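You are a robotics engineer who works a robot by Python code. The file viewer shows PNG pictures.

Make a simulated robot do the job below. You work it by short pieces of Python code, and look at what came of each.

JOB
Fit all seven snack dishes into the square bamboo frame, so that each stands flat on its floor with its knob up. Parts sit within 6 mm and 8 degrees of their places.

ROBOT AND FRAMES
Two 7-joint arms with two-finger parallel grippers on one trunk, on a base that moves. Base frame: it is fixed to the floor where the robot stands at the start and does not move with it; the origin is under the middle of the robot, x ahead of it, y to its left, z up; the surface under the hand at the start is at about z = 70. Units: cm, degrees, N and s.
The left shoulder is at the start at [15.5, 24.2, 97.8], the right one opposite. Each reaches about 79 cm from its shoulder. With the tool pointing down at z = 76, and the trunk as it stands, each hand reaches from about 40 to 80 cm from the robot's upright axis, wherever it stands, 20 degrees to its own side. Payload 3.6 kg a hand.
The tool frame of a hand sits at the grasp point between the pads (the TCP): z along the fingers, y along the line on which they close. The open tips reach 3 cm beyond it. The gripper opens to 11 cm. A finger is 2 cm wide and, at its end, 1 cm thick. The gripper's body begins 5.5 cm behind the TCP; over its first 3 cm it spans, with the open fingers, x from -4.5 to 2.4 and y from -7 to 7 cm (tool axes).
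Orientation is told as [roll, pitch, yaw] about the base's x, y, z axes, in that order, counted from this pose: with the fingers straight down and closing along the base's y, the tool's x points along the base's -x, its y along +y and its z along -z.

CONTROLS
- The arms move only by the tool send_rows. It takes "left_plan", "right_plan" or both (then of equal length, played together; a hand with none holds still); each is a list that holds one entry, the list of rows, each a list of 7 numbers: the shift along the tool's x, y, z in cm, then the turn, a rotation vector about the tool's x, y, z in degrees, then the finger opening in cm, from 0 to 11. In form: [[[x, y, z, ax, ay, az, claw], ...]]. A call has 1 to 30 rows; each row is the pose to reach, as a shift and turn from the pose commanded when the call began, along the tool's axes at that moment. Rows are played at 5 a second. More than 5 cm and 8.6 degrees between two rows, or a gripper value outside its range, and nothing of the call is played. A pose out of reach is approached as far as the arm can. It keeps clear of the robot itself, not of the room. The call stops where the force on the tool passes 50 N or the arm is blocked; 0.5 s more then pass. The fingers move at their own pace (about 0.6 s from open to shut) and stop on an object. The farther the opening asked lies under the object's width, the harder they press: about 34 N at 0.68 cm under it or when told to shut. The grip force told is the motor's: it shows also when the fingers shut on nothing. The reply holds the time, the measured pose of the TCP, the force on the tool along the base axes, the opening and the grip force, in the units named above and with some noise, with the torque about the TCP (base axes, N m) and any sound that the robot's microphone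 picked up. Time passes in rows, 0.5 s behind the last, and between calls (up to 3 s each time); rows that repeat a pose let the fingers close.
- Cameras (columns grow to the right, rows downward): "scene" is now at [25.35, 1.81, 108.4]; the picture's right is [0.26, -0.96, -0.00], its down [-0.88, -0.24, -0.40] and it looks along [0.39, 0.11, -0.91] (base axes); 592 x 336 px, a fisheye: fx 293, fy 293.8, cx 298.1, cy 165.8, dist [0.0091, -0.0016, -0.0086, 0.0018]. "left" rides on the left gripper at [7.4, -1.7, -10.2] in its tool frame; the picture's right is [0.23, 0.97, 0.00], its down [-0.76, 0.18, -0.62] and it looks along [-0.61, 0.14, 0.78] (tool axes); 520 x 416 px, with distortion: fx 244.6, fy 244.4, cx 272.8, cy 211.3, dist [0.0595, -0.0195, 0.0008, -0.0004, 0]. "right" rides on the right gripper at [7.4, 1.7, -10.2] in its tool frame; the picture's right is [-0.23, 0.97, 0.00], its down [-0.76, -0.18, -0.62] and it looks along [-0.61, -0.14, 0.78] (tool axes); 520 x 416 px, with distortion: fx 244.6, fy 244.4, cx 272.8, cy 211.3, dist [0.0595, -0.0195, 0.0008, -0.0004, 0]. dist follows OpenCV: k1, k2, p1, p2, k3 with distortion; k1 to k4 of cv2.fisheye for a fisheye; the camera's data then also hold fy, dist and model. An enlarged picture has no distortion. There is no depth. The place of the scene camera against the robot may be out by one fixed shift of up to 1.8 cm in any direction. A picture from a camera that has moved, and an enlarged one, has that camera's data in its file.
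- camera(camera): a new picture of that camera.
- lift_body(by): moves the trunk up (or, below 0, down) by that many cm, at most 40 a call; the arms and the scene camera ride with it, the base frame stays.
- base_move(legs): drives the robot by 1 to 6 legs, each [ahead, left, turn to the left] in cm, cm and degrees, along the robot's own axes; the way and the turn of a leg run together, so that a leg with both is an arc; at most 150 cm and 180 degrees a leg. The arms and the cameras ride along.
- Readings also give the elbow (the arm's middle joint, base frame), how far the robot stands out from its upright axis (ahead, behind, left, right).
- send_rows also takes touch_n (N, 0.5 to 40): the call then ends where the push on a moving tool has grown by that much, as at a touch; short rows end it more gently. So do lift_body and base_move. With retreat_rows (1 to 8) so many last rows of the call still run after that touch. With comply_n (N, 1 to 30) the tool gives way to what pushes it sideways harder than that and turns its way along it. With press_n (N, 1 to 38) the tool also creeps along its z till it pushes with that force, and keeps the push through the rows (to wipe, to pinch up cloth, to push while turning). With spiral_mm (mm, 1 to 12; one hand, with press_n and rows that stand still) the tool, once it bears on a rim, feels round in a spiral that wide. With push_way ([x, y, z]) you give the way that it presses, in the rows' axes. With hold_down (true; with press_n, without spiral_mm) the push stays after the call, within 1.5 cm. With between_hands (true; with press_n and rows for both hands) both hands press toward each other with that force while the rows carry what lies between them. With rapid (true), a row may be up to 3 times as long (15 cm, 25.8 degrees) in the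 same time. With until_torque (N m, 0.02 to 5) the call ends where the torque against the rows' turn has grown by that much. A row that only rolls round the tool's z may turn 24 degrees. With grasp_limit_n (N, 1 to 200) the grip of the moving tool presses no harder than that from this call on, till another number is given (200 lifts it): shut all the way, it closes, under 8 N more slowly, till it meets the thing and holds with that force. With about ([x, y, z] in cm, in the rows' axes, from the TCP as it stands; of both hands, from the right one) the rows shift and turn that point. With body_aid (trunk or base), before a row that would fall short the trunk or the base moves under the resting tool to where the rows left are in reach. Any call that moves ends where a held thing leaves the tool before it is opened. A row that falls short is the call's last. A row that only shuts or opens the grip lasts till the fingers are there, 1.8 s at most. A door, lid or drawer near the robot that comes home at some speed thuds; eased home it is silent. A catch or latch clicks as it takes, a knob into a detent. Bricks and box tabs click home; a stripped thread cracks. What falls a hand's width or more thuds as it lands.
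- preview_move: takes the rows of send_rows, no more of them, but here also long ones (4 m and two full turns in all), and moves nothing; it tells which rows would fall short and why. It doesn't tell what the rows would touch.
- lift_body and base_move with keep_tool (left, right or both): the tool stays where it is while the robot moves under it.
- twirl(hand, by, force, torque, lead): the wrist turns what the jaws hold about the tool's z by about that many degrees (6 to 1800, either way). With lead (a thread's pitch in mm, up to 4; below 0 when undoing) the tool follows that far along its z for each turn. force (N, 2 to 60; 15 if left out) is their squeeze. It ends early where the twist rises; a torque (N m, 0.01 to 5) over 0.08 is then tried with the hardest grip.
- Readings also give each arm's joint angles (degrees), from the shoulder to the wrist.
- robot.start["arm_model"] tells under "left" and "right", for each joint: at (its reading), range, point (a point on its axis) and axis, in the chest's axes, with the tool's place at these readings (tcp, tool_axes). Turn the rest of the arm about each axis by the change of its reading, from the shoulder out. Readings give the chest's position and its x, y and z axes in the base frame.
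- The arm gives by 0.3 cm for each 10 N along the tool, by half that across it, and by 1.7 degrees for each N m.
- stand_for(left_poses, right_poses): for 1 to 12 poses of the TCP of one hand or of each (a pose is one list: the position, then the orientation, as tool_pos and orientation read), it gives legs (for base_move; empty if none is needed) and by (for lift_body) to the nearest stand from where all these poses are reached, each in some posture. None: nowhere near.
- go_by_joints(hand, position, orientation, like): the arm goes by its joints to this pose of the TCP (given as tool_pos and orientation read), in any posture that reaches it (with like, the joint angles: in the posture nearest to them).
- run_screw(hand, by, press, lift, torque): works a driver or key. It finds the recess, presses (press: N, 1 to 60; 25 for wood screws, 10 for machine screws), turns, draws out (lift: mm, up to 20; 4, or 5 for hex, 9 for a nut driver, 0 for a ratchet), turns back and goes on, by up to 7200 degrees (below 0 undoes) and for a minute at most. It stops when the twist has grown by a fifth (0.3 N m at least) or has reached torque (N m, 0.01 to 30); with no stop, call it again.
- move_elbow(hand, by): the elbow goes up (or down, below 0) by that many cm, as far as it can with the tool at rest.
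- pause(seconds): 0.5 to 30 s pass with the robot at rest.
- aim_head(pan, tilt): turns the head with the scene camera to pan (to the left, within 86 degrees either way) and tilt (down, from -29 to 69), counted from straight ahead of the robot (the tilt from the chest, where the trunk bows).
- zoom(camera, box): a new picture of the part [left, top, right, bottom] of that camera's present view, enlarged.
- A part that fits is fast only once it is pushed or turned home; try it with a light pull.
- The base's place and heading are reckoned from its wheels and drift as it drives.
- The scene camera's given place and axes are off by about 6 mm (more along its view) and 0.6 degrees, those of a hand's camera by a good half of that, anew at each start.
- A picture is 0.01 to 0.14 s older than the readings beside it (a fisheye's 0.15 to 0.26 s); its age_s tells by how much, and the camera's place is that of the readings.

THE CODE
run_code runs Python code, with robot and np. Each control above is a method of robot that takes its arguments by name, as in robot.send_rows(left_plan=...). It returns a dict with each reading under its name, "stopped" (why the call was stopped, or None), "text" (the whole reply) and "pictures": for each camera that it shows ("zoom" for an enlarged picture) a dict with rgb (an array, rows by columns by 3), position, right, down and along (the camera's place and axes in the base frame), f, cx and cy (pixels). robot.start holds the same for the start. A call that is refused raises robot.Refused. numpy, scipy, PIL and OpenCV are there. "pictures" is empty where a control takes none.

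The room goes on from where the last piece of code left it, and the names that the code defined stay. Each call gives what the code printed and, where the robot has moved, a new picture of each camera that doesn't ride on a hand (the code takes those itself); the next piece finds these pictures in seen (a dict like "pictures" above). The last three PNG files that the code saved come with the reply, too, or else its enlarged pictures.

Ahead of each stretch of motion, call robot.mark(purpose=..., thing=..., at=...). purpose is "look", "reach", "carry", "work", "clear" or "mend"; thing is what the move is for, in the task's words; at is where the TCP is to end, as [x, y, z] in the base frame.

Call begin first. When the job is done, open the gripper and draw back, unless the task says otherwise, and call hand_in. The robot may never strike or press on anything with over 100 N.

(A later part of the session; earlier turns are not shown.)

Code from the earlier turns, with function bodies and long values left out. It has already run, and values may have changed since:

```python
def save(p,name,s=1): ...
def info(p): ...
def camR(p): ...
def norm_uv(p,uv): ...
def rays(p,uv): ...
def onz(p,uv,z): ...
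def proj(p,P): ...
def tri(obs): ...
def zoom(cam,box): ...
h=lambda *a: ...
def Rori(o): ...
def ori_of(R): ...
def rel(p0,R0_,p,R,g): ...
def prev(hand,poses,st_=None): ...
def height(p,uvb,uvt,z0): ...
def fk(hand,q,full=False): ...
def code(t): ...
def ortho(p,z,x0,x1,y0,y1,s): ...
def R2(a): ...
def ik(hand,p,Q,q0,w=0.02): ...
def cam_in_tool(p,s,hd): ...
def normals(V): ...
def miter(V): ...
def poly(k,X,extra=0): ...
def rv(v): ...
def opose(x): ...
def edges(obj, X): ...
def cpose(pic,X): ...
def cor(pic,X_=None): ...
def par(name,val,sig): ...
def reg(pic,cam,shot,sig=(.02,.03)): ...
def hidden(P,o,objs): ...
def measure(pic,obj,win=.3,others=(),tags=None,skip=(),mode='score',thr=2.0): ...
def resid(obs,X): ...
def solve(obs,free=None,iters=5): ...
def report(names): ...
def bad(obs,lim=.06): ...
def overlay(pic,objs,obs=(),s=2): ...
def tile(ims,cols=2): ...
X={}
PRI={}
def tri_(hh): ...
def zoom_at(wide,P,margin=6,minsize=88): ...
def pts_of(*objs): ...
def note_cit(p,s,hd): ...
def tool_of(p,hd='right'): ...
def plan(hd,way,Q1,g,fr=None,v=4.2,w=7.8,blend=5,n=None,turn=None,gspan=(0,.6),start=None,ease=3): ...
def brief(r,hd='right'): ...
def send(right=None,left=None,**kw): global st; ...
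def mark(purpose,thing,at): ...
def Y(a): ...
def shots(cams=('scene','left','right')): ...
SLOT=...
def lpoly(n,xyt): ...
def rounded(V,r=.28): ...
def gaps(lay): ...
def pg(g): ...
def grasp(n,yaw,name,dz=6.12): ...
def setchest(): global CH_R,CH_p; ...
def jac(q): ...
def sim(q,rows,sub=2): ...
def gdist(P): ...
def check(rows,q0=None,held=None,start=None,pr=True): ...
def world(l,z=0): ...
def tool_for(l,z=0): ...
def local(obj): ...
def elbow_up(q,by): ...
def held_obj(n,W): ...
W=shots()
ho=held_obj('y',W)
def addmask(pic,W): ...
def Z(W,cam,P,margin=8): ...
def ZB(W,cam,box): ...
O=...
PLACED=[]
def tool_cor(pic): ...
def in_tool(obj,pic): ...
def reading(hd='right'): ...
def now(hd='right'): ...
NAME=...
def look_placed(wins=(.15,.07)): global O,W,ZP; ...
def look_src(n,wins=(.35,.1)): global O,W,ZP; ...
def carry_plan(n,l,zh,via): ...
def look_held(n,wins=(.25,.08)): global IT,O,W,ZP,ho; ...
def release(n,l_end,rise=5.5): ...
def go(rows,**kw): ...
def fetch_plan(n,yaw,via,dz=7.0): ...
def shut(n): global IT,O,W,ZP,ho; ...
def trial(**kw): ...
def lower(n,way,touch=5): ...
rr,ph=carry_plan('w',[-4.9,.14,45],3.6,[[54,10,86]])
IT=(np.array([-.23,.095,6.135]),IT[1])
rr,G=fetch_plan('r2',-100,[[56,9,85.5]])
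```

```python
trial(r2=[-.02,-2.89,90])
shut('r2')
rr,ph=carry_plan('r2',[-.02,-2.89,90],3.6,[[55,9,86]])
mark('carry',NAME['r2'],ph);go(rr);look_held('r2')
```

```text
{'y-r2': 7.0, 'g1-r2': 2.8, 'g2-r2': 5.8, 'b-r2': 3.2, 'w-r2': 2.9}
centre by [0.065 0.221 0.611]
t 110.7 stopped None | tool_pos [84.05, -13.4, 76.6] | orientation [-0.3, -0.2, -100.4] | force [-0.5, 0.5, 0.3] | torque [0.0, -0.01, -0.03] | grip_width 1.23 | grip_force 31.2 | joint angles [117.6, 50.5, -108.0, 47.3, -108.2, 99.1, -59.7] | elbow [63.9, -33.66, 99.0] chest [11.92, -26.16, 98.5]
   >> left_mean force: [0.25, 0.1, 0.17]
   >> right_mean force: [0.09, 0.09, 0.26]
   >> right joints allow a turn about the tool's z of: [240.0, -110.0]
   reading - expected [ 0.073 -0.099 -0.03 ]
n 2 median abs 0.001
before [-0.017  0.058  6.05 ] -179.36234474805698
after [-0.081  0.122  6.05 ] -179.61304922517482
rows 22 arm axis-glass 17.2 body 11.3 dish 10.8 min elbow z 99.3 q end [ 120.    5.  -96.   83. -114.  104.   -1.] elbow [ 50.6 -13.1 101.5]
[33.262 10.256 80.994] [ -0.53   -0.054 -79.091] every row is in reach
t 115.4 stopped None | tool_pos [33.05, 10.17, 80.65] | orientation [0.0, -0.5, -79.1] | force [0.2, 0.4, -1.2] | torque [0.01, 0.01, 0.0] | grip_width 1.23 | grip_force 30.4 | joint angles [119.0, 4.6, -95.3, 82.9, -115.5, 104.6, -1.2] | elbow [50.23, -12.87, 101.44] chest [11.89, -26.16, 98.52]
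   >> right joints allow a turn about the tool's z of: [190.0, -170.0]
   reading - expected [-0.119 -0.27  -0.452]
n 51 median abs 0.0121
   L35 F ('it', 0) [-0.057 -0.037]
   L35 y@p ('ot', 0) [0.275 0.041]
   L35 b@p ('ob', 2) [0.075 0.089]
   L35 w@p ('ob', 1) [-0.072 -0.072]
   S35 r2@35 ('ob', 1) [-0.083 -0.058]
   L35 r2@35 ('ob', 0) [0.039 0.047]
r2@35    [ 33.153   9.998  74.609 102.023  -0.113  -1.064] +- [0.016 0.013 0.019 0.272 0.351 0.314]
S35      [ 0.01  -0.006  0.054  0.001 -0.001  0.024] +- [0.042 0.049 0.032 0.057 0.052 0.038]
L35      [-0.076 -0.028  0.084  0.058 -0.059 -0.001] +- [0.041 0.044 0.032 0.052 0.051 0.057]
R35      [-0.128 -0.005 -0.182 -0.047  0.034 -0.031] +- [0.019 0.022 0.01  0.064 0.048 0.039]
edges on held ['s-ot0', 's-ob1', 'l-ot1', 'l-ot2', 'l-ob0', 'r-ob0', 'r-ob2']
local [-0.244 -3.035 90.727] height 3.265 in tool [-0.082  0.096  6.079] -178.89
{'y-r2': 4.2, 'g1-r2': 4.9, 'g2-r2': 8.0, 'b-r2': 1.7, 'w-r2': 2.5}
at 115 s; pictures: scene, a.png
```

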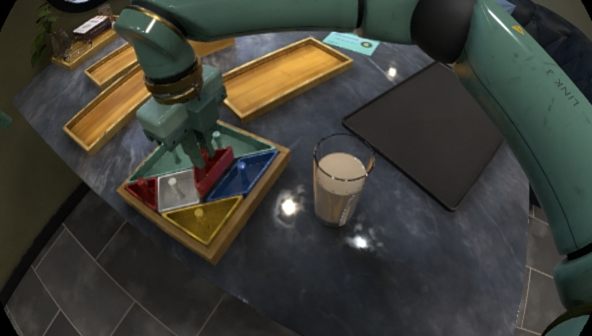

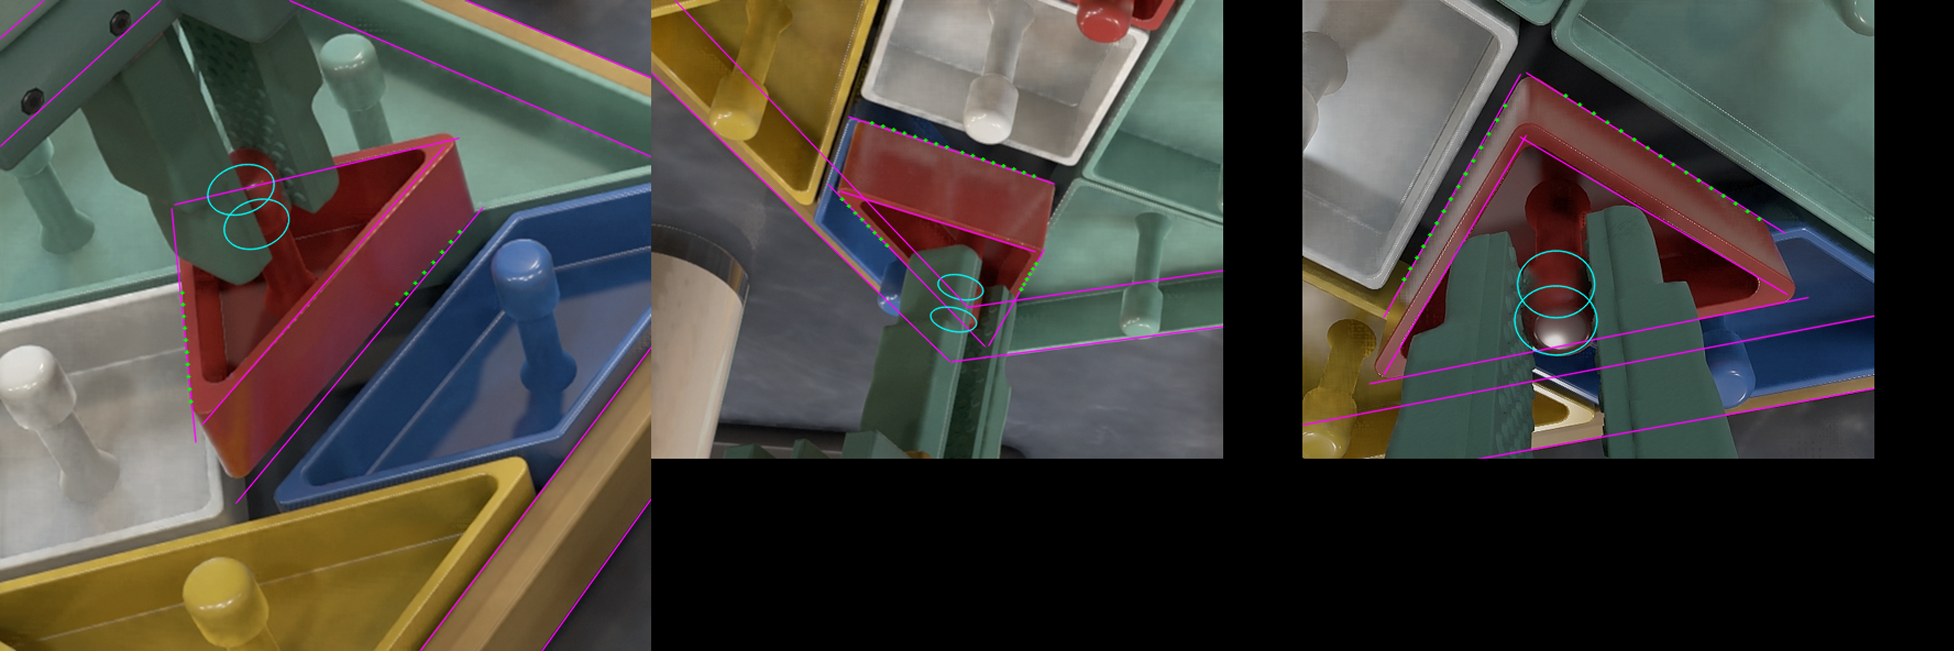

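```python
OF=[o for o,e in zip(O,resid(O,X)) if o['obj']!=ho and abs(e).max()<.05]
shs=[W[c]['shot'] for c in W]
solve(OF,shs);report(shs)
X[ho][:]=PRI[ho][0];print(X[ho],local(ho))
for win in (.25,.1):
    Oh=sum([measure(p,ho,win,['F']+PLACED) for p in ZP[:3]],[]);solve(OF+Oh,[ho]+shs)
    for o,e in zip(Oh,resid(Oh,X)): print(o['pic']['shot'],o['key'],e,len(o['raw']))
    print(X[ho],local(ho),in_tool(ho,W['right'])[0])
report(shs);trial(r2=local(ho))
save(tile([overlay(p,[],Oh,2) for p in (ZP[0],ZP[1])],2),'a.png',.8)
```

```text
S35      [ 0.012 -0.009  0.06   0.001 -0.006  0.017] +- [0.043 0.049 0.032 0.057 0.053 0.038]
L35      [-0.053 -0.015  0.047  0.076 -0.069 -0.032] +- [0.042 0.045 0.035 0.053 0.051 0.06 ]
R35      [-0.123 -0.002 -0.181 -0.041  0.024 -0.031] +- [0.019 0.022 0.01  0.064 0.049 0.04 ]
[ 33.179  10.004  74.638 101.252  -0.183  -0.656] [-0.217 -3.034 89.956]
S35 ('ot', 0) [-0.024  0.   ] 19
S35 ('ot', 2) [0.183 0.205] 12
S35 ('ob', 1) [-0.14  -0.068] 46
L35 ('ot', 1) [ 0.006 -0.003] 16
L35 ('ot', 2) [-0.021 -0.02 ] 11
L35 ('ob', 0) [0.07  0.067] 32
R35 ('ob', 0) [-0.016  0.009] 30
R35 ('ob', 2) [-0.014  0.003] 32
[ 33.17   10.01   74.64  101.774  -0.132  -1.053] [-0.225 -3.026 90.478] [-0.074  0.114  6.047]
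S35 ('ot', 0) [-0.013  0.005] 19
S35 ('ob', 1) [-0.152 -0.117] 42
L35 ('ot', 1) [0.013 0.008] 16
L35 ('ot', 2) [-0.002 -0.005] 11
L35 ('ob', 0) [0.049 0.052] 32
R35 ('ob', 0) [-0.015  0.003] 30
R35 ('ob', 2) [-0.004  0.008] 32
[ 33.162   9.991  74.601 101.581  -0.188  -0.718] [-0.236 -3.043 90.285] [-0.09   0.104  6.087]
S35      [ 0.012 -0.005  0.057  0.004 -0.005  0.019] +- [0.042 0.049 0.032 0.057 0.052 0.038]
L35      [-0.054 -0.017  0.05   0.073 -0.064 -0.048] +- [0.042 0.045 0.034 0.053 0.051 0.059]
R35      [-0.127 -0.003 -0.181 -0.043  0.032 -0.028] +- [0.019 0.022 0.01  0.064 0.048 0.039]
{'y-r2': 4.3, 'g1-r2': 5.2, 'g2-r2': 8.0, 'b-r2': 1.9, 'w-r2': 2.7}
at 115 s; pictures: a.png
```

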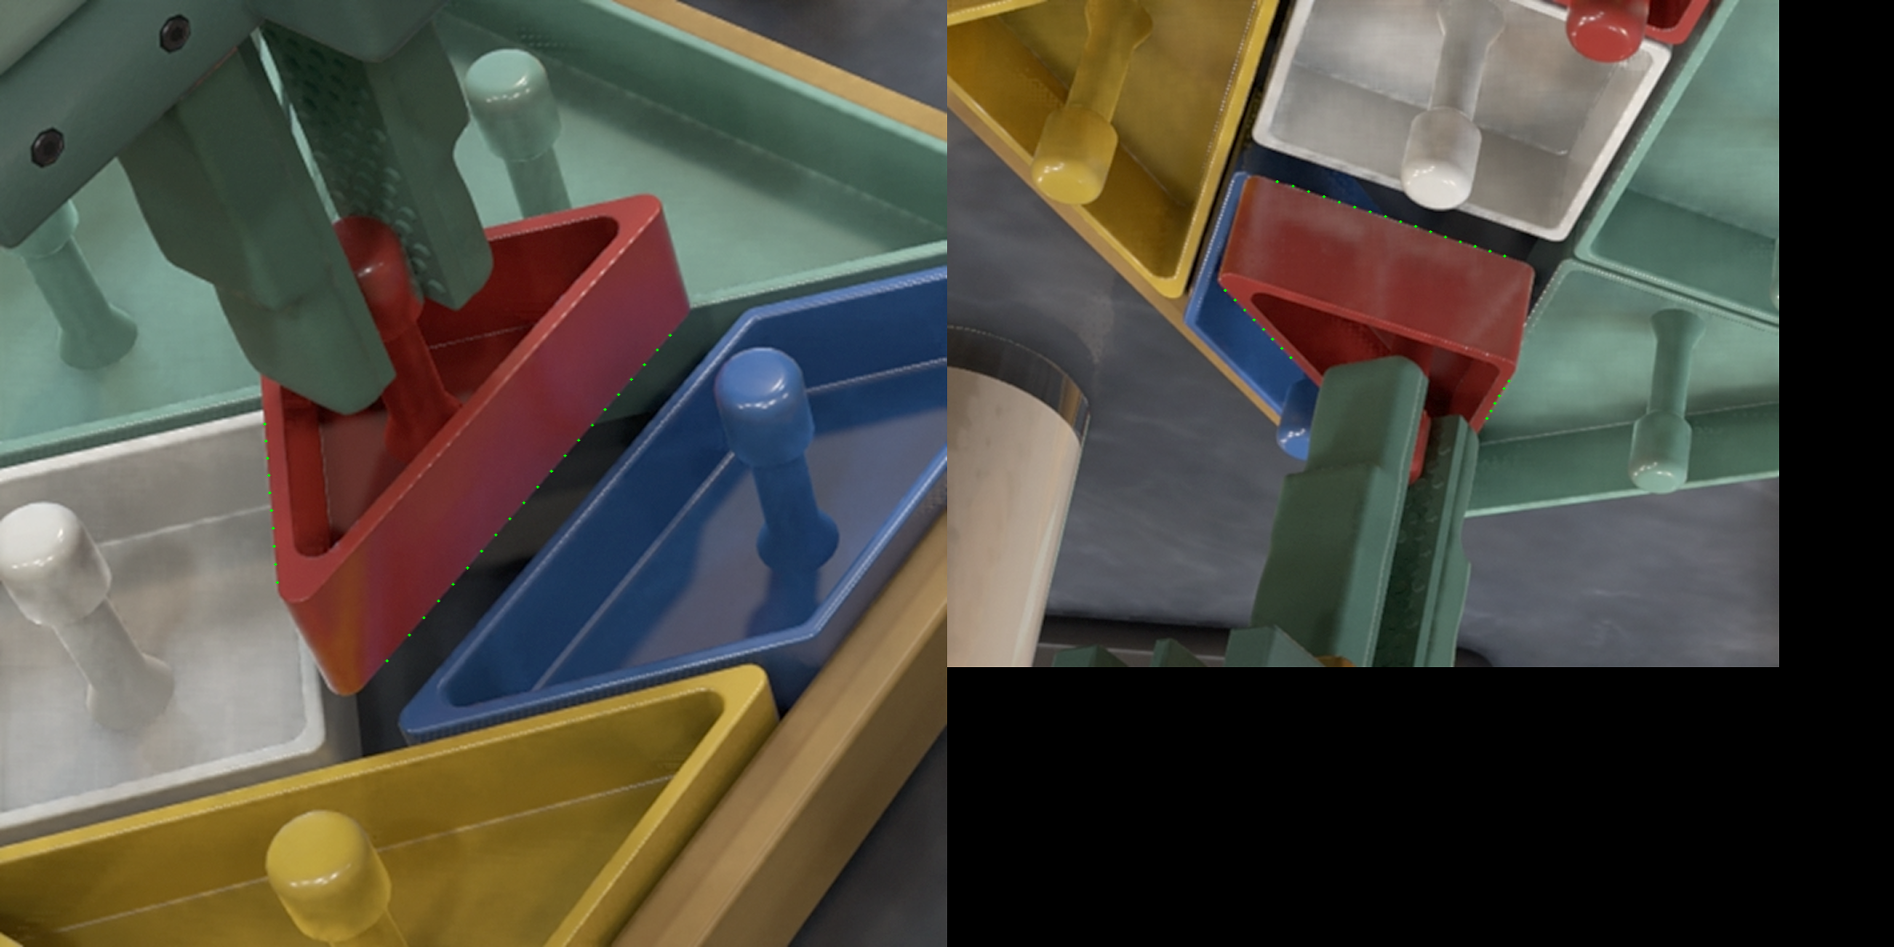

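```python
X[ho][:]=PRI[ho][0];PRI[ho][1][2]=.2
OSL=[o for o in OF if o['pic']['cam']!='right']
for win in (.3,.1):
    Oh=sum([measure(p,ho,win,['F']+PLACED) for p in ZP[:2]],[]);solve(OSL+Oh,[ho]+shs)
    for o,e in zip(Oh,resid(Oh,X)): print(o['pic']['shot'],o['key'],e,len(o['raw']))
    print(X[ho],local(ho),in_tool(ho,W['right'])[0])
trial(r2=local(ho))
Or=measure(ZP[2],ho,.25,['F']+PLACED);print(resid(Or,X))
solve(OF+Oh+Or,[ho]+shs);print(resid(Oh+Or,X).T);print(X[ho],local(ho),in_tool(ho,W['right'])[0]);trial(r2=local(ho))
save(tile([overlay(p,[],OF,2) for p in (ZP[5],ZP[6])],2),'a.png',.9)
```

```text
S35 ('ot', 0) [-0.047  0.016] 19
S35 ('ot', 2) [0.082 0.123] 12
S35 ('ob', 1) [-0.126  0.036] 46
L35 ('ot', 1) [-0.003  0.011] 16
L35 ('ot', 2) [-0.065 -0.042] 11
L35 ('ob', 0) [0.041 0.076] 32
[ 33.15   10.074  74.648 103.054  -0.091  -1.135] [-0.231 -2.96  91.759] [-0.007  0.108  6.039]
S35 ('ot', 0) [-0.08   0.019] 19
S35 ('ot', 2) [0.039 0.087] 11
S35 ('ob', 1) [-0.072  0.028] 20
L35 ('ot', 1) [-0.01   0.015] 16
L35 ('ot', 2) [-0.065 -0.02 ] 12
L35 ('ob', 0) [0.016 0.069] 32
[ 33.115  10.099  74.654 103.903   0.058  -1.355] [-0.261 -2.928 92.607] [0.025 0.078 6.033]
{'y-r2': 4.3, 'g1-r2': 3.0, 'g2-r2': 7.5, 'b-r2': 1.5, 'w-r2': 1.1}
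[[ 0.209  0.144]
 [-0.117  0.015]
 [-0.151 -0.025]]
[[-0.04   0.139 -0.099 -0.001 -0.034  0.082  0.109 -0.022 -0.022]
 [-0.005  0.162 -0.057 -0.011 -0.026  0.078 -0.048  0.015  0.005]]
[ 33.168  10.025  74.673 102.008  -0.034  -1.298] [-0.223 -3.011 90.712] [-0.06   0.115  6.014]
{'y-r2': 4.5, 'g1-r2': 4.6, 'g2-r2': 7.7, 'b-r2': 1.9, 'w-r2': 2.5}
at 115 s; pictures: a.png
```

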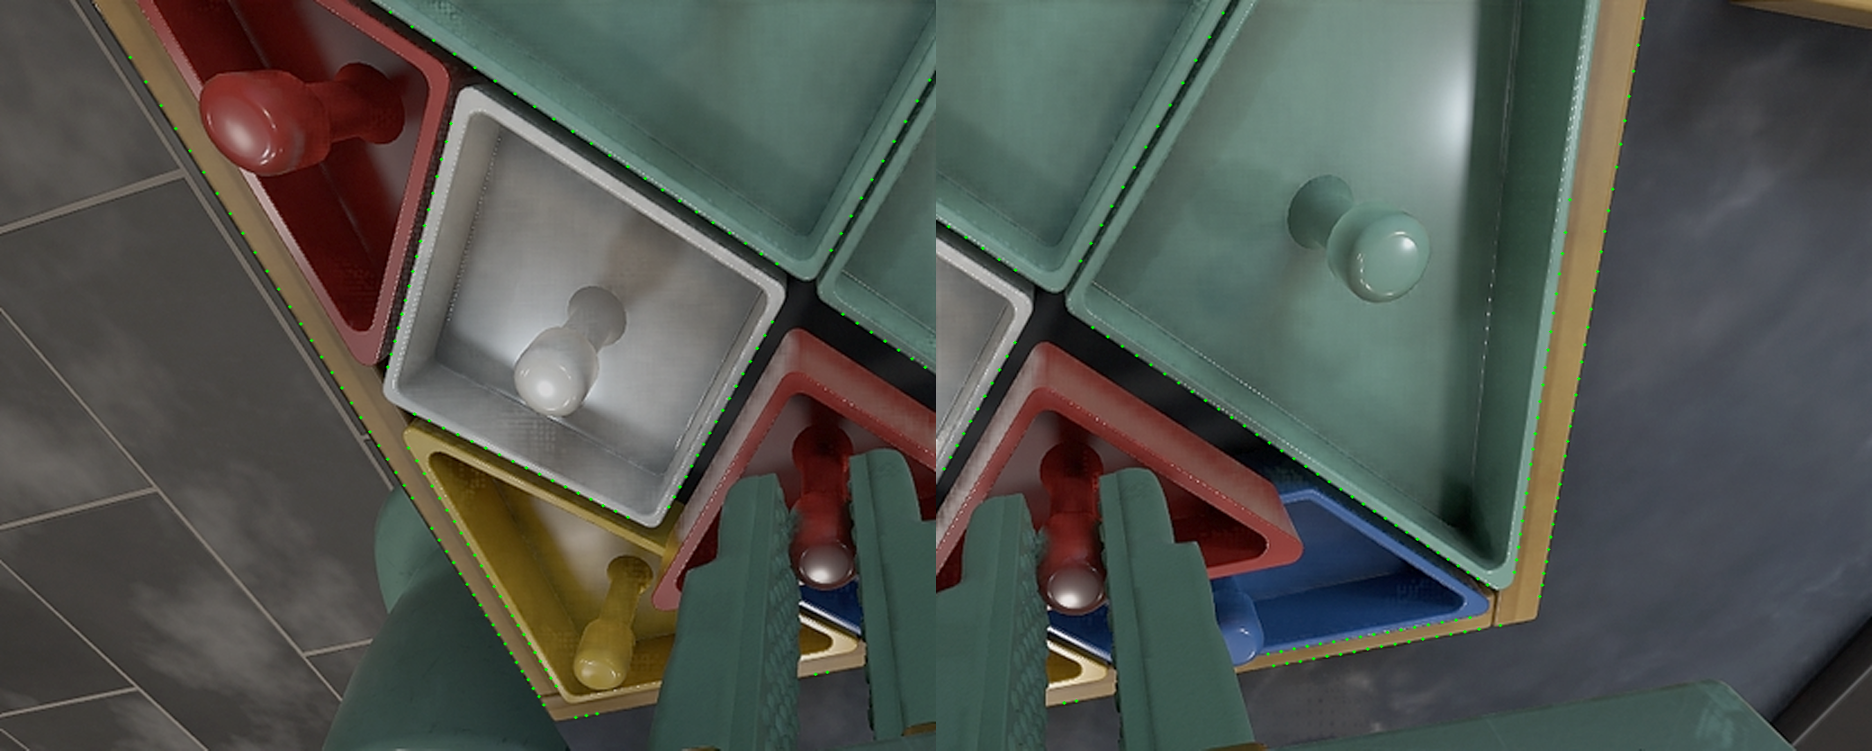

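```python
PRI[ho][1][4:]=5
solve(OF+Oh+Or,[ho]+shs)
for win in (.2,.08):
    Oh=sum([measure(p,ho,win,['F']+PLACED) for p in ZP[:3]],[]);solve(OF+Oh,[ho]+shs)
for o,e in zip(Oh,resid(Oh,X)): print(o['pic']['shot'],o['key'],e,len(o['raw']))
report([ho]);print(local(ho),in_tool(ho,W['right']));trial(r2=local(ho))
save(tile([overlay(p,[ho],Oh,1) for p in ZP[:3]],3),'a.png',1.1)
```

```text
S35 ('ot', 0) [-0.065  0.005] 18
S35 ('ot', 2) [0.001 0.057] 11
L35 ('ot', 1) [ 0.041 -0.008] 17
L35 ('ot', 2) [-0.014  0.007] 10
L35 ('ob', 0) [0.059 0.037] 28
R35 ('ob', 0) [-0.01   0.056] 30
R35 ('ob', 2) [-0.02   0.014] 31
r2@35    [ 33.198  10.026  74.711 102.746   0.243  -3.875] +- [0.019 0.024 0.03  0.321 0.922 0.419]
[-0.194 -3.016 91.45 ] (array([-0.061,  0.142,  5.976]), array([[ 0.999, -0.032,  0.002],
       [-0.032, -0.997, -0.066],
       [ 0.004,  0.066, -0.998]]))
{'y-r2': 4.5, 'g1-r2': 3.9, 'g2-r2': 7.7, 'b-r2': 1.4, 'w-r2': 2.5}
at 115 s; pictures: a.png
```

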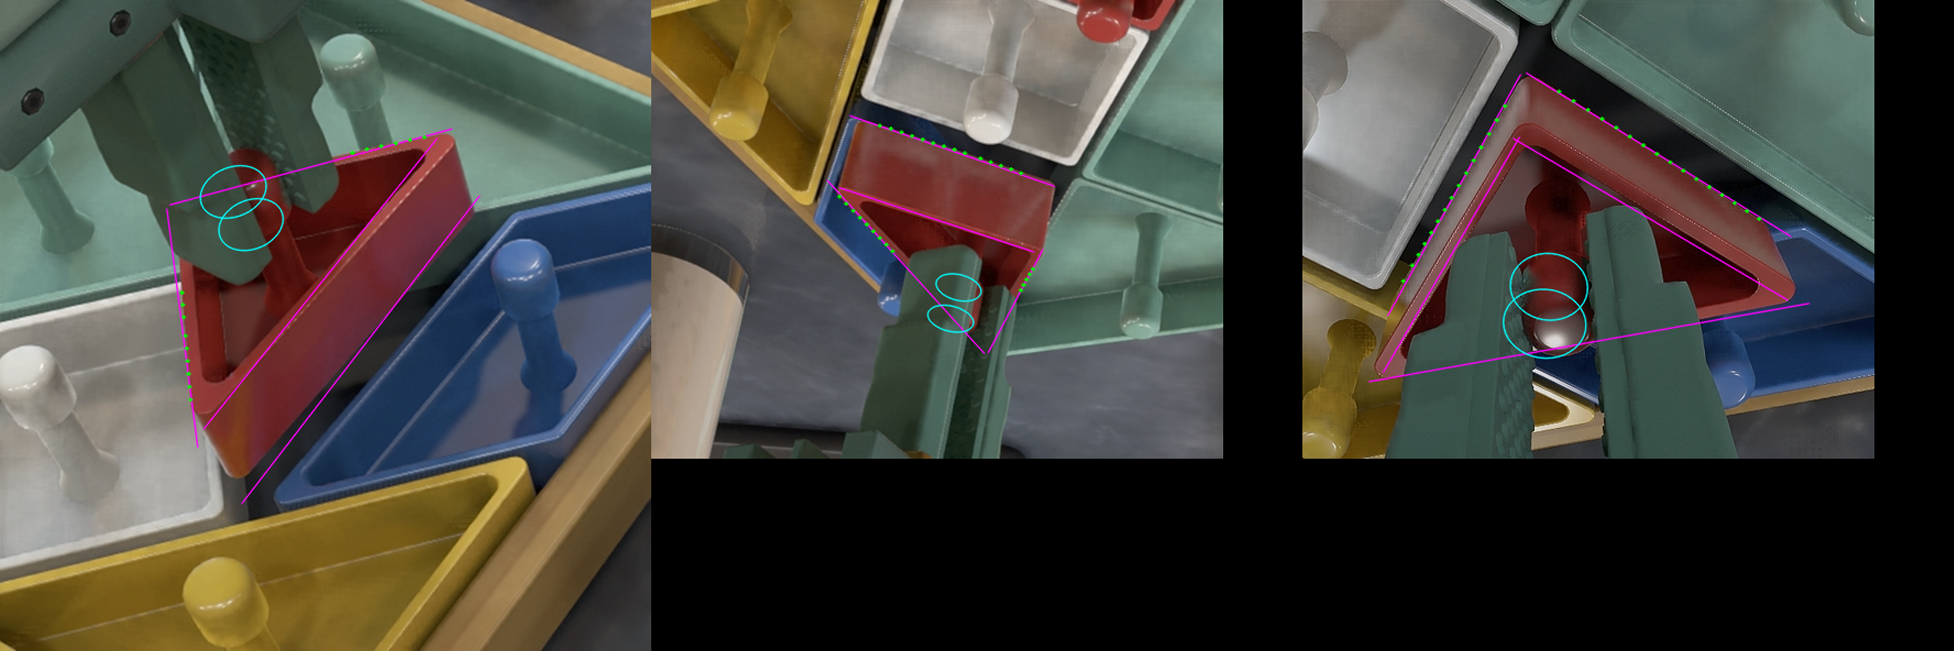

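```python
p,Q=tool_of(W['right']);o,R=opose(PRI[ho][0]);IT=(np.array([-.08,.1,6.06]),Q.T@R);print(IT)
look_held('r2')
```

```text
(array([-0.08,  0.1 ,  6.06]), array([[ 1.   , -0.007, -0.001],
       [-0.007, -1.   , -0.009],
       [-0.001,  0.009, -1.   ]]))
n 51 median abs 0.0122
   L36 F ('it', 0) [-0.057 -0.038]
   L36 y@p ('ot', 0) [0.274 0.04 ]
   L36 b@p ('ob', 2) [0.075 0.088]
   L36 w@p ('ob', 1) [-0.072 -0.072]
   S36 r2@36 ('ob', 1) [-0.082 -0.057]
   L36 r2@36 ('ob', 0) [0.039 0.047]
r2@36    [ 33.153   9.998  74.607 102.027  -0.123  -1.067] +- [0.016 0.013 0.019 0.268 0.351 0.314]
S36      [ 0.011 -0.005  0.056  0.002 -0.003  0.023] +- [0.042 0.049 0.032 0.057 0.052 0.038]
L36      [-0.075 -0.026  0.084  0.06  -0.06   0.001] +- [0.041 0.044 0.032 0.052 0.051 0.057]
R36      [-0.128 -0.006 -0.183 -0.048  0.033 -0.03 ] +- [0.019 0.022 0.01  0.064 0.048 0.039]
edges on held ['s-ot0', 's-ob1', 'l-ot1', 'l-ot2', 'l-ob0', 'r-ob0', 'r-ob2']
local [-0.243 -3.035 90.731] height 3.263 in tool [-0.082  0.097  6.081] -178.89
{'y-r2': 4.2, 'g1-r2': 4.9, 'g2-r2': 8.0, 'b-r2': 1.7, 'w-r2': 2.5}
at 115 s; pictures: a.png
```

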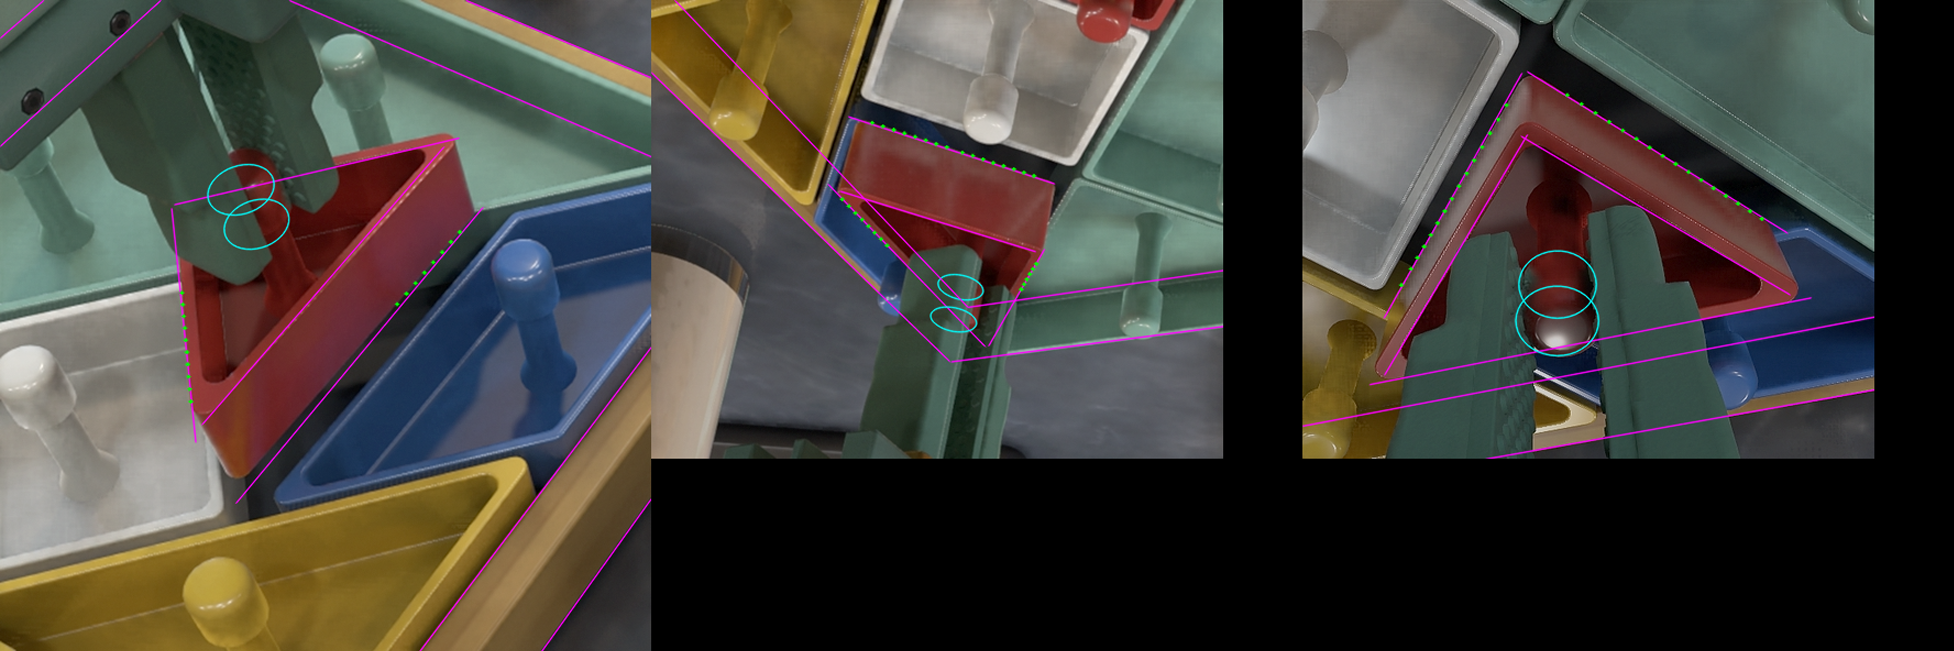

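```python
IT=(np.array([-.08,.1,6.06]),Q.T@R)
st=robot.pause(seconds=.5);brief(st)
look_held('r2')
```

```text
t 115.9 stopped None | tool_pos [33.05, 10.16, 80.66] | orientation [0.0, -0.5, -79.1] | force [0.7, 0.1, -1.2] | torque [0.01, -0.01, 0.02] | grip_width 1.23 | grip_force 30.7 | joint angles [119.0, 4.6, -95.3, 82.9, -115.5, 104.6, -1.2] | elbow [50.23, -12.87, 101.44] chest [11.89, -26.16, 98.52]
   >> left_mean force: [0.18, 0.13, 0.22]
   >> right_mean force: [-0.1, 0.07, -0.31]
n 52 median abs 0.0097
   L37 F ('it', 0) [-0.063 -0.04 ]
   L37 y@p ('ot', 0) [0.265 0.03 ]
   L37 b@p ('ob', 2) [0.086 0.094]
   L37 w@p ('ob', 1) [-0.076 -0.075]
   L37 r2@37 ('ob', 0) [0.035 0.046]
r2@37    [ 33.173   9.97   74.567 101.399  -0.292  -0.507] +- [0.014 0.011 0.016 0.222 0.34  0.249]
S37      [ 0.02  -0.     0.042  0.012 -0.015  0.009] +- [0.042 0.049 0.032 0.057 0.052 0.038]
L37      [-0.069 -0.04   0.091  0.065 -0.067  0.012] +- [0.041 0.044 0.032 0.052 0.051 0.056]
R37      [-0.122 -0.006 -0.174 -0.039  0.029 -0.027] +- [0.019 0.022 0.01  0.064 0.048 0.039]
edges on held ['s-ot0', 's-ot2', 's-ob1', 'l-ot1', 'l-ot2', 'l-ob0', 'r-ob0', 'r-ob2']
local [-0.23  -3.066 90.103] height 3.223 in tool [-0.11   0.105  6.133] -179.52
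{'y-r2': 4.2, 'g1-r2': 5.5, 'g2-r2': 8.1, 'b-r2': 1.5, 'w-r2': 2.8}
at 116 s; pictures: scene, a.png
```

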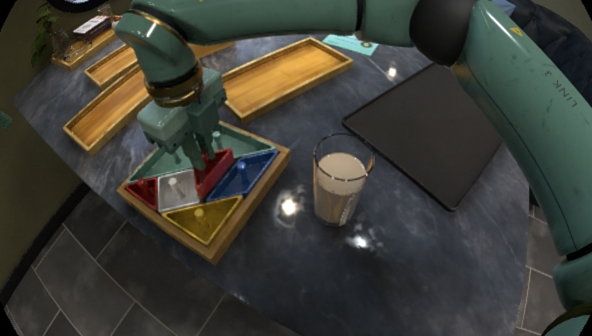

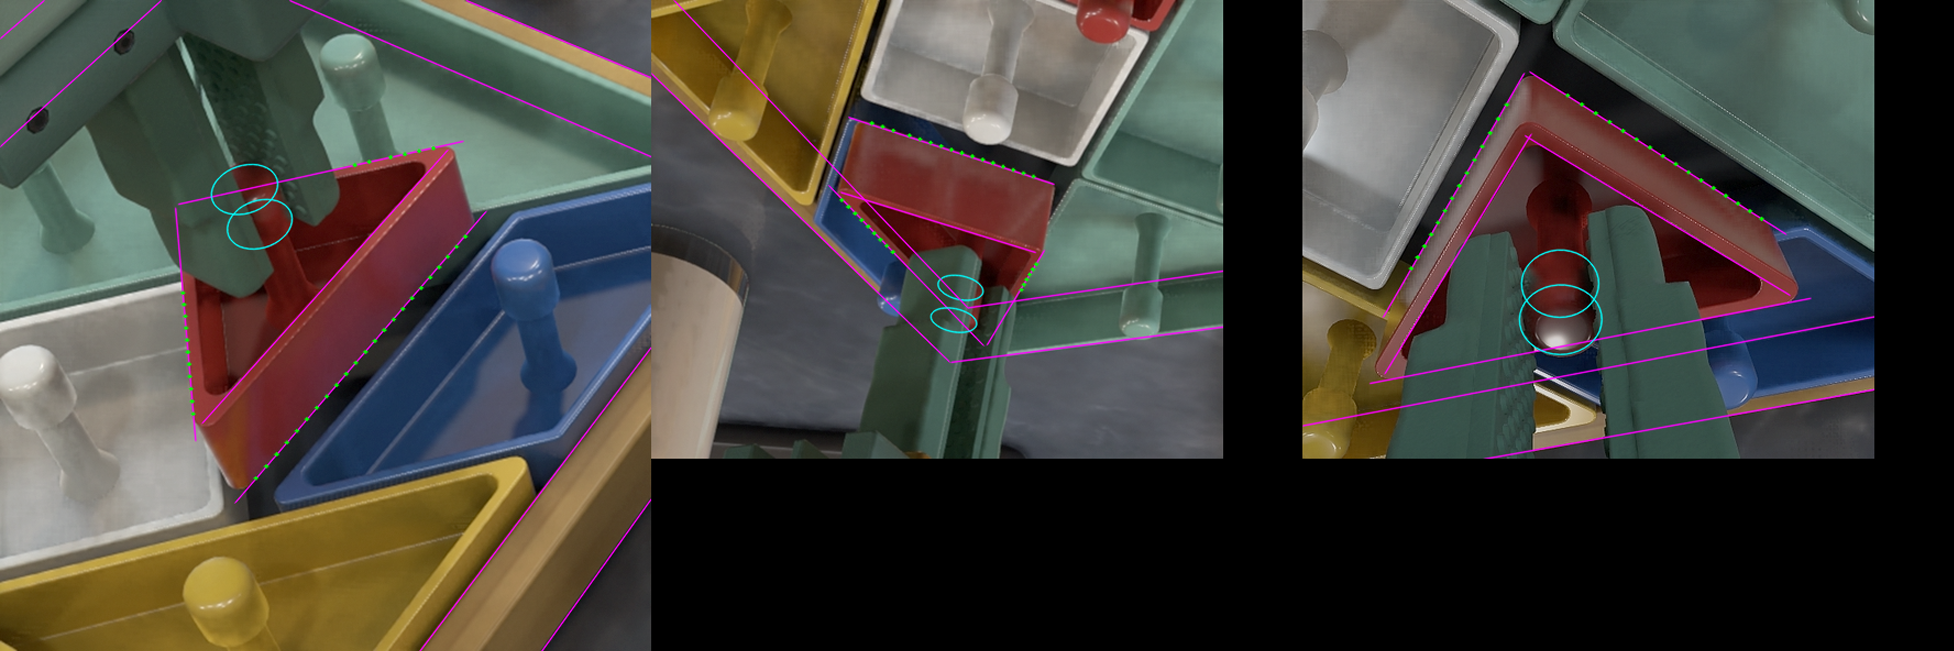

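```python
lower('r2',[([-.08,-2.93,90.1],2.85),([-.06,-2.92,90.1],.2)])
look_held('r2')
```

```text
t 117.9 stopped None | tool_pos [33.37, 10.01, 77.66] | orientation [-0.6, 0.4, -79.1] | force [-0.1, -0.6, -0.4] | torque [0.0, 0.0, -0.03] | grip_width 1.23 | grip_force 31.1 | joint angles [115.4, 5.5, -96.3, 83.6, -117.2, 101.0, 0.5] | elbow [50.93, -13.19, 99.47] chest [11.9, -26.16, 98.52]
   >> right joints allow a turn about the tool's z of: [190.0, -170.0]
   reading - expected [ 0.162 -0.143 -0.081]
n 48 median abs 0.0101
   L38 F ('it', 0) [-0.069 -0.044]
   L38 y@p ('ot', 0) [0.267 0.031]
   L38 b@p ('ob', 2) [0.077 0.104]
   L38 w@p ('ob', 1) [-0.072 -0.068]
r2@38    [ 33.452  10.089  71.553 101.714   0.24   -0.141] +- [0.019 0.018 0.022 0.345 0.387 0.3  ]
S38      [ 0.023 -0.003  0.04   0.009 -0.014  0.026] +- [0.044 0.05  0.032 0.058 0.054 0.038]
L38      [-0.074 -0.038  0.069  0.062 -0.056  0.004] +- [0.041 0.044 0.033 0.052 0.05  0.057]
R38      [-0.057  0.01  -0.025 -0.01   0.155  0.045] +- [0.016 0.018 0.008 0.062 0.045 0.038]
edges on held ['s-ot0', 's-ot2', 'l-ot1', 'l-ot2', 'r-ob0']
local [ 0.068 -3.004 90.418] height 0.209 in tool [-0.064  0.132  6.07 ] -179.2
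{'y-r2': 6.7, 'g1-r2': 2.7, 'g2-r2': 6.8, 'b-r2': 2.2, 'w-r2': 4.6}
at 118 s; pictures: scene, a.png
```

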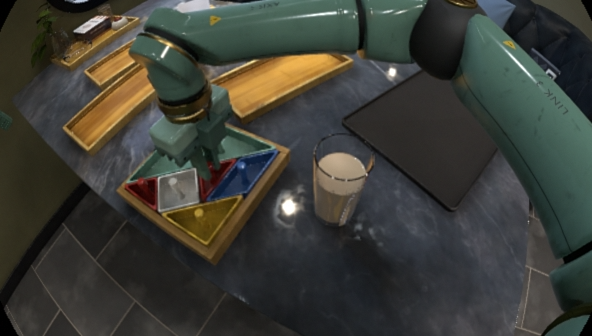

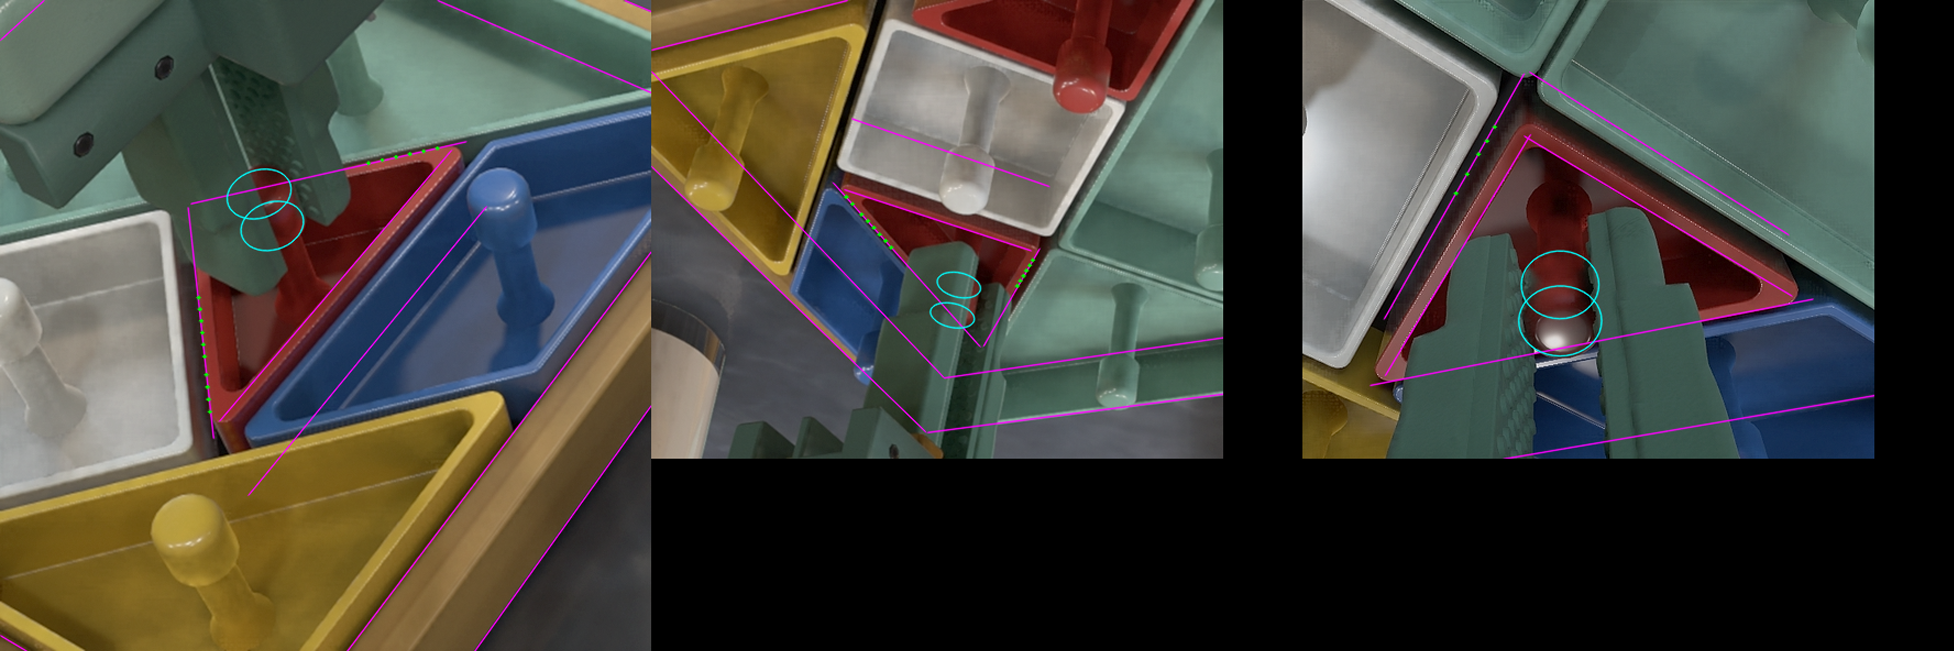

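```python
release('r2',[.03,-2.96,90.2]); look_placed()
end=[52,5,96]
rr=plan('right',[now()[0]+[1,0,6],end],Y(-85),8,v=4,blend=6);check(rr)
mark('clear','frame with the seven snack dishes',end);go(rr)
W=shots();Sx=Z(W,'scene',pts_of('F'));Lx=Z(W,'left',pts_of('F'))
shs=[Sx['shot'],Lx['shot']]
OF=measure(Sx,'F',.15,PLACED)+measure(Lx,'F',.2,PLACED);solve(OF,shs)
O=OF+sum([measure(p,m,.1,['F']+PLACED,tags=('ot',)) for p in (Sx,Lx) for m in PLACED],[]);solve(O,shs);bad(O,.045)
for m in PLACED:
    n=m.split('@')[0];l=local(m)
    print(n,l,'off mm',[round(10*np.linalg.norm(l[:2]-np.array(SLOT[n][0])*a/4),1) for a in (X['shape'][0],X['fshape'][0])],'deg',round((l[2]-SLOT[n][1]+180)%360-180,1))
save(tile([Sx['rgb'],Lx['rgb']],2),'a.png',1.6)
```

```text
last step [ 0.07 -0.02  0.16  0.18 -0.21  0.22  0.5 ]
t 118.5 stopped None | tool_pos [33.35, 10.03, 77.62] | orientation [-1.0, 0.1, -79.2] | force [1.4, -0.3, 1.7] | torque [0.0, -0.12, 0.02] | grip_width 1.23 | grip_force 30.6 | joint angles [115.3, 5.4, -96.3, 83.2, -116.9, 101.1, 0.1] | elbow [51.01, -13.2, 99.14] chest [11.89, -26.17, 98.53]
   >> right joints allow a turn about the tool's z of: [190.0, -170.0]
   reading - expected [ 0.056 -0.063  0.115]
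t 121.7 stopped None | tool_pos [33.49, 10.23, 82.95] | orientation [-0.8, -0.2, -79.0] | force [0.0, 0.3, -0.6] | torque [-0.02, -0.01, 0.0] | grip_width 3.03 | grip_force 0.1 | joint angles [121.5, 5.1, -94.4, 82.0, -113.3, 106.0, -3.3] | elbow [50.37, -13.46, 102.71] chest [11.89, -26.16, 98.52]
   >> right joints allow a turn about the tool's z of: [200.0, -170.0]
   reading - expected [0.065 0.025 0.065]
n 56 median abs 0.0066
   L39 F ('it', 0) [-0.064 -0.04 ]
   L39 y@p ('ot', 0) [ 0.178 -0.021]
   L39 b@p ('ob', 2) [0.114 0.116]
   L39 w@p ('ob', 1) [-0.069 -0.071]
   R39 y@p ('ot', 0) [-0.135 -0.152]
   R39 y@p ('ot', 0) [-0.13  -0.137]
y@p      [  27.181    4.743   71.419 -123.451    0.      -0.   ] +- [0.016 0.016 0.014 0.124 0.001 0.001]
g1@p     [ 38.656  14.249  71.433 191.29    0.     -0.   ] +- [0.012 0.014 0.014 0.092 0.001 0.001]
g2@p     [ 31.896  18.889  71.43  -78.517  -0.      0.   ] +- [0.013 0.012 0.015 0.124 0.001 0.001]
b@p      [36.879  6.07  71.399 11.389 -0.    -0.   ] +- [0.017 0.011 0.011 0.107 0.001 0.001]
r1@p     [23.986 16.619 71.402 11.154 -0.    -0.   ] +- [0.018 0.021 0.018 0.165 0.001 0.001]
w@p      [27.816 12.258 71.424 56.58   0.     0.   ] +- [0.01  0.011 0.011 0.135 0.001 0.001]
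r2@p     [ 33.377  10.069  71.427 101.392  -0.      0.   ] +- [0.014 0.01  0.011 0.184 0.001 0.001]
S39      [ 0.017 -0.012  0.039 -0.004 -0.015  0.007] +- [0.045 0.05  0.033 0.058 0.053 0.043]
L39      [-0.071 -0.044  0.086  0.058 -0.057  0.03 ] +- [0.044 0.046 0.035 0.054 0.051 0.059]
R39      [-0.062 -0.071 -0.013 -0.042  0.083 -0.064] +- [0.031 0.028 0.017 0.07  0.066 0.051]
y@p [  -7.129   -7.018 -134.747]
g1@p [  5.985   0.056 179.995]
g2@p [  0.266   5.93  -89.813]
b@p [ 2.641 -7.617  0.093]
r1@p [-7.937  5.254 -0.142]
w@p [-5.035  0.227 45.284]
r2@p [-0.01  -3.009 90.096]
{'y-wallN': 0.8, 'y-wallR': 2.0, 'g1-wallL': 6.7, 'g1-wallR': 7.8, 'g1-wallF': 0.5, 'g2-wallL': 0.7, 'g2-wallF': 4.7, 'b-wallR': 0.3, 'b-wallF': 5.4, 'r1-wallL': 4.0, 'r1-wallN': 1.3, 'w-wallN': 2.9, 'y-b': 1.8, 'y-w': 3.4, 'y-r2': 6.1, 'g1-g2': 1.1, 'g1-b': 3.0, 'g1-w': 6.9, 'g1-r2': 3.7, 'g2-r1': 2.1, 'g2-w': 3.0, 'g2-r2': 6.8, 'b-r2': 2.0, 'r1-w': 1.5, 'w-r2': 4.0}
rows 10 arm axis-glass 19.4 body 12.4 dish 99.0 min elbow z 103.2 q end [ 138.   26. -100.   77. -109.  120.  -30.] elbow [ 57.  -23.1 110.3]
t 124.1 stopped None | tool_pos [52.03, 4.8, 95.82] | orientation [-0.3, 0.0, -84.9] | force [0.6, -0.4, 1.3] | torque [-0.06, 0.02, -0.04] | grip_width 8.03 | grip_force 0.1 | joint angles [138.5, 25.9, -100.1, 77.4, -107.7, 119.3, -30.1] | elbow [56.75, -23.25, 110.51] chest [11.89, -26.16, 98.52]
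   >> right joints allow a turn about the tool's z of: [230.0, -140.0]
   reading - expected [-0.089 -0.159 -0.104]
n 31 median abs 0.0074
   L40 F ('it', 0) [-0.067 -0.045]
   L40 y@p ('ot', 0) [ 0.101 -0.021]
   L40 r2@p ('ot', 1) [0.005 0.075]
y [  -7.129   -7.018 -134.747] off mm [np.float64(1.6), np.float64(1.0)] deg 0.3
g1 [  5.985   0.056 179.995] off mm [np.float64(2.1), np.float64(1.0)] deg -0.0
g2 [  0.266   5.93  -89.813] off mm [np.float64(3.1), np.float64(2.7)] deg 0.2
b [ 2.641 -7.617  0.093] off mm [np.float64(2.8), np.float64(1.4)] deg 0.1
r1 [-7.937  5.254 -0.142] off mm [np.float64(3.4), np.float64(2.2)] deg -0.1
w [-5.035  0.227 45.284] off mm [np.float64(2.5), np.float64(2.3)] deg 0.3
r2 [-0.01  -3.009 90.096] off mm [np.float64(1.2), np.float64(0.6)] deg 0.1
at 124 s; pictures: scene, b.png, a.png
```

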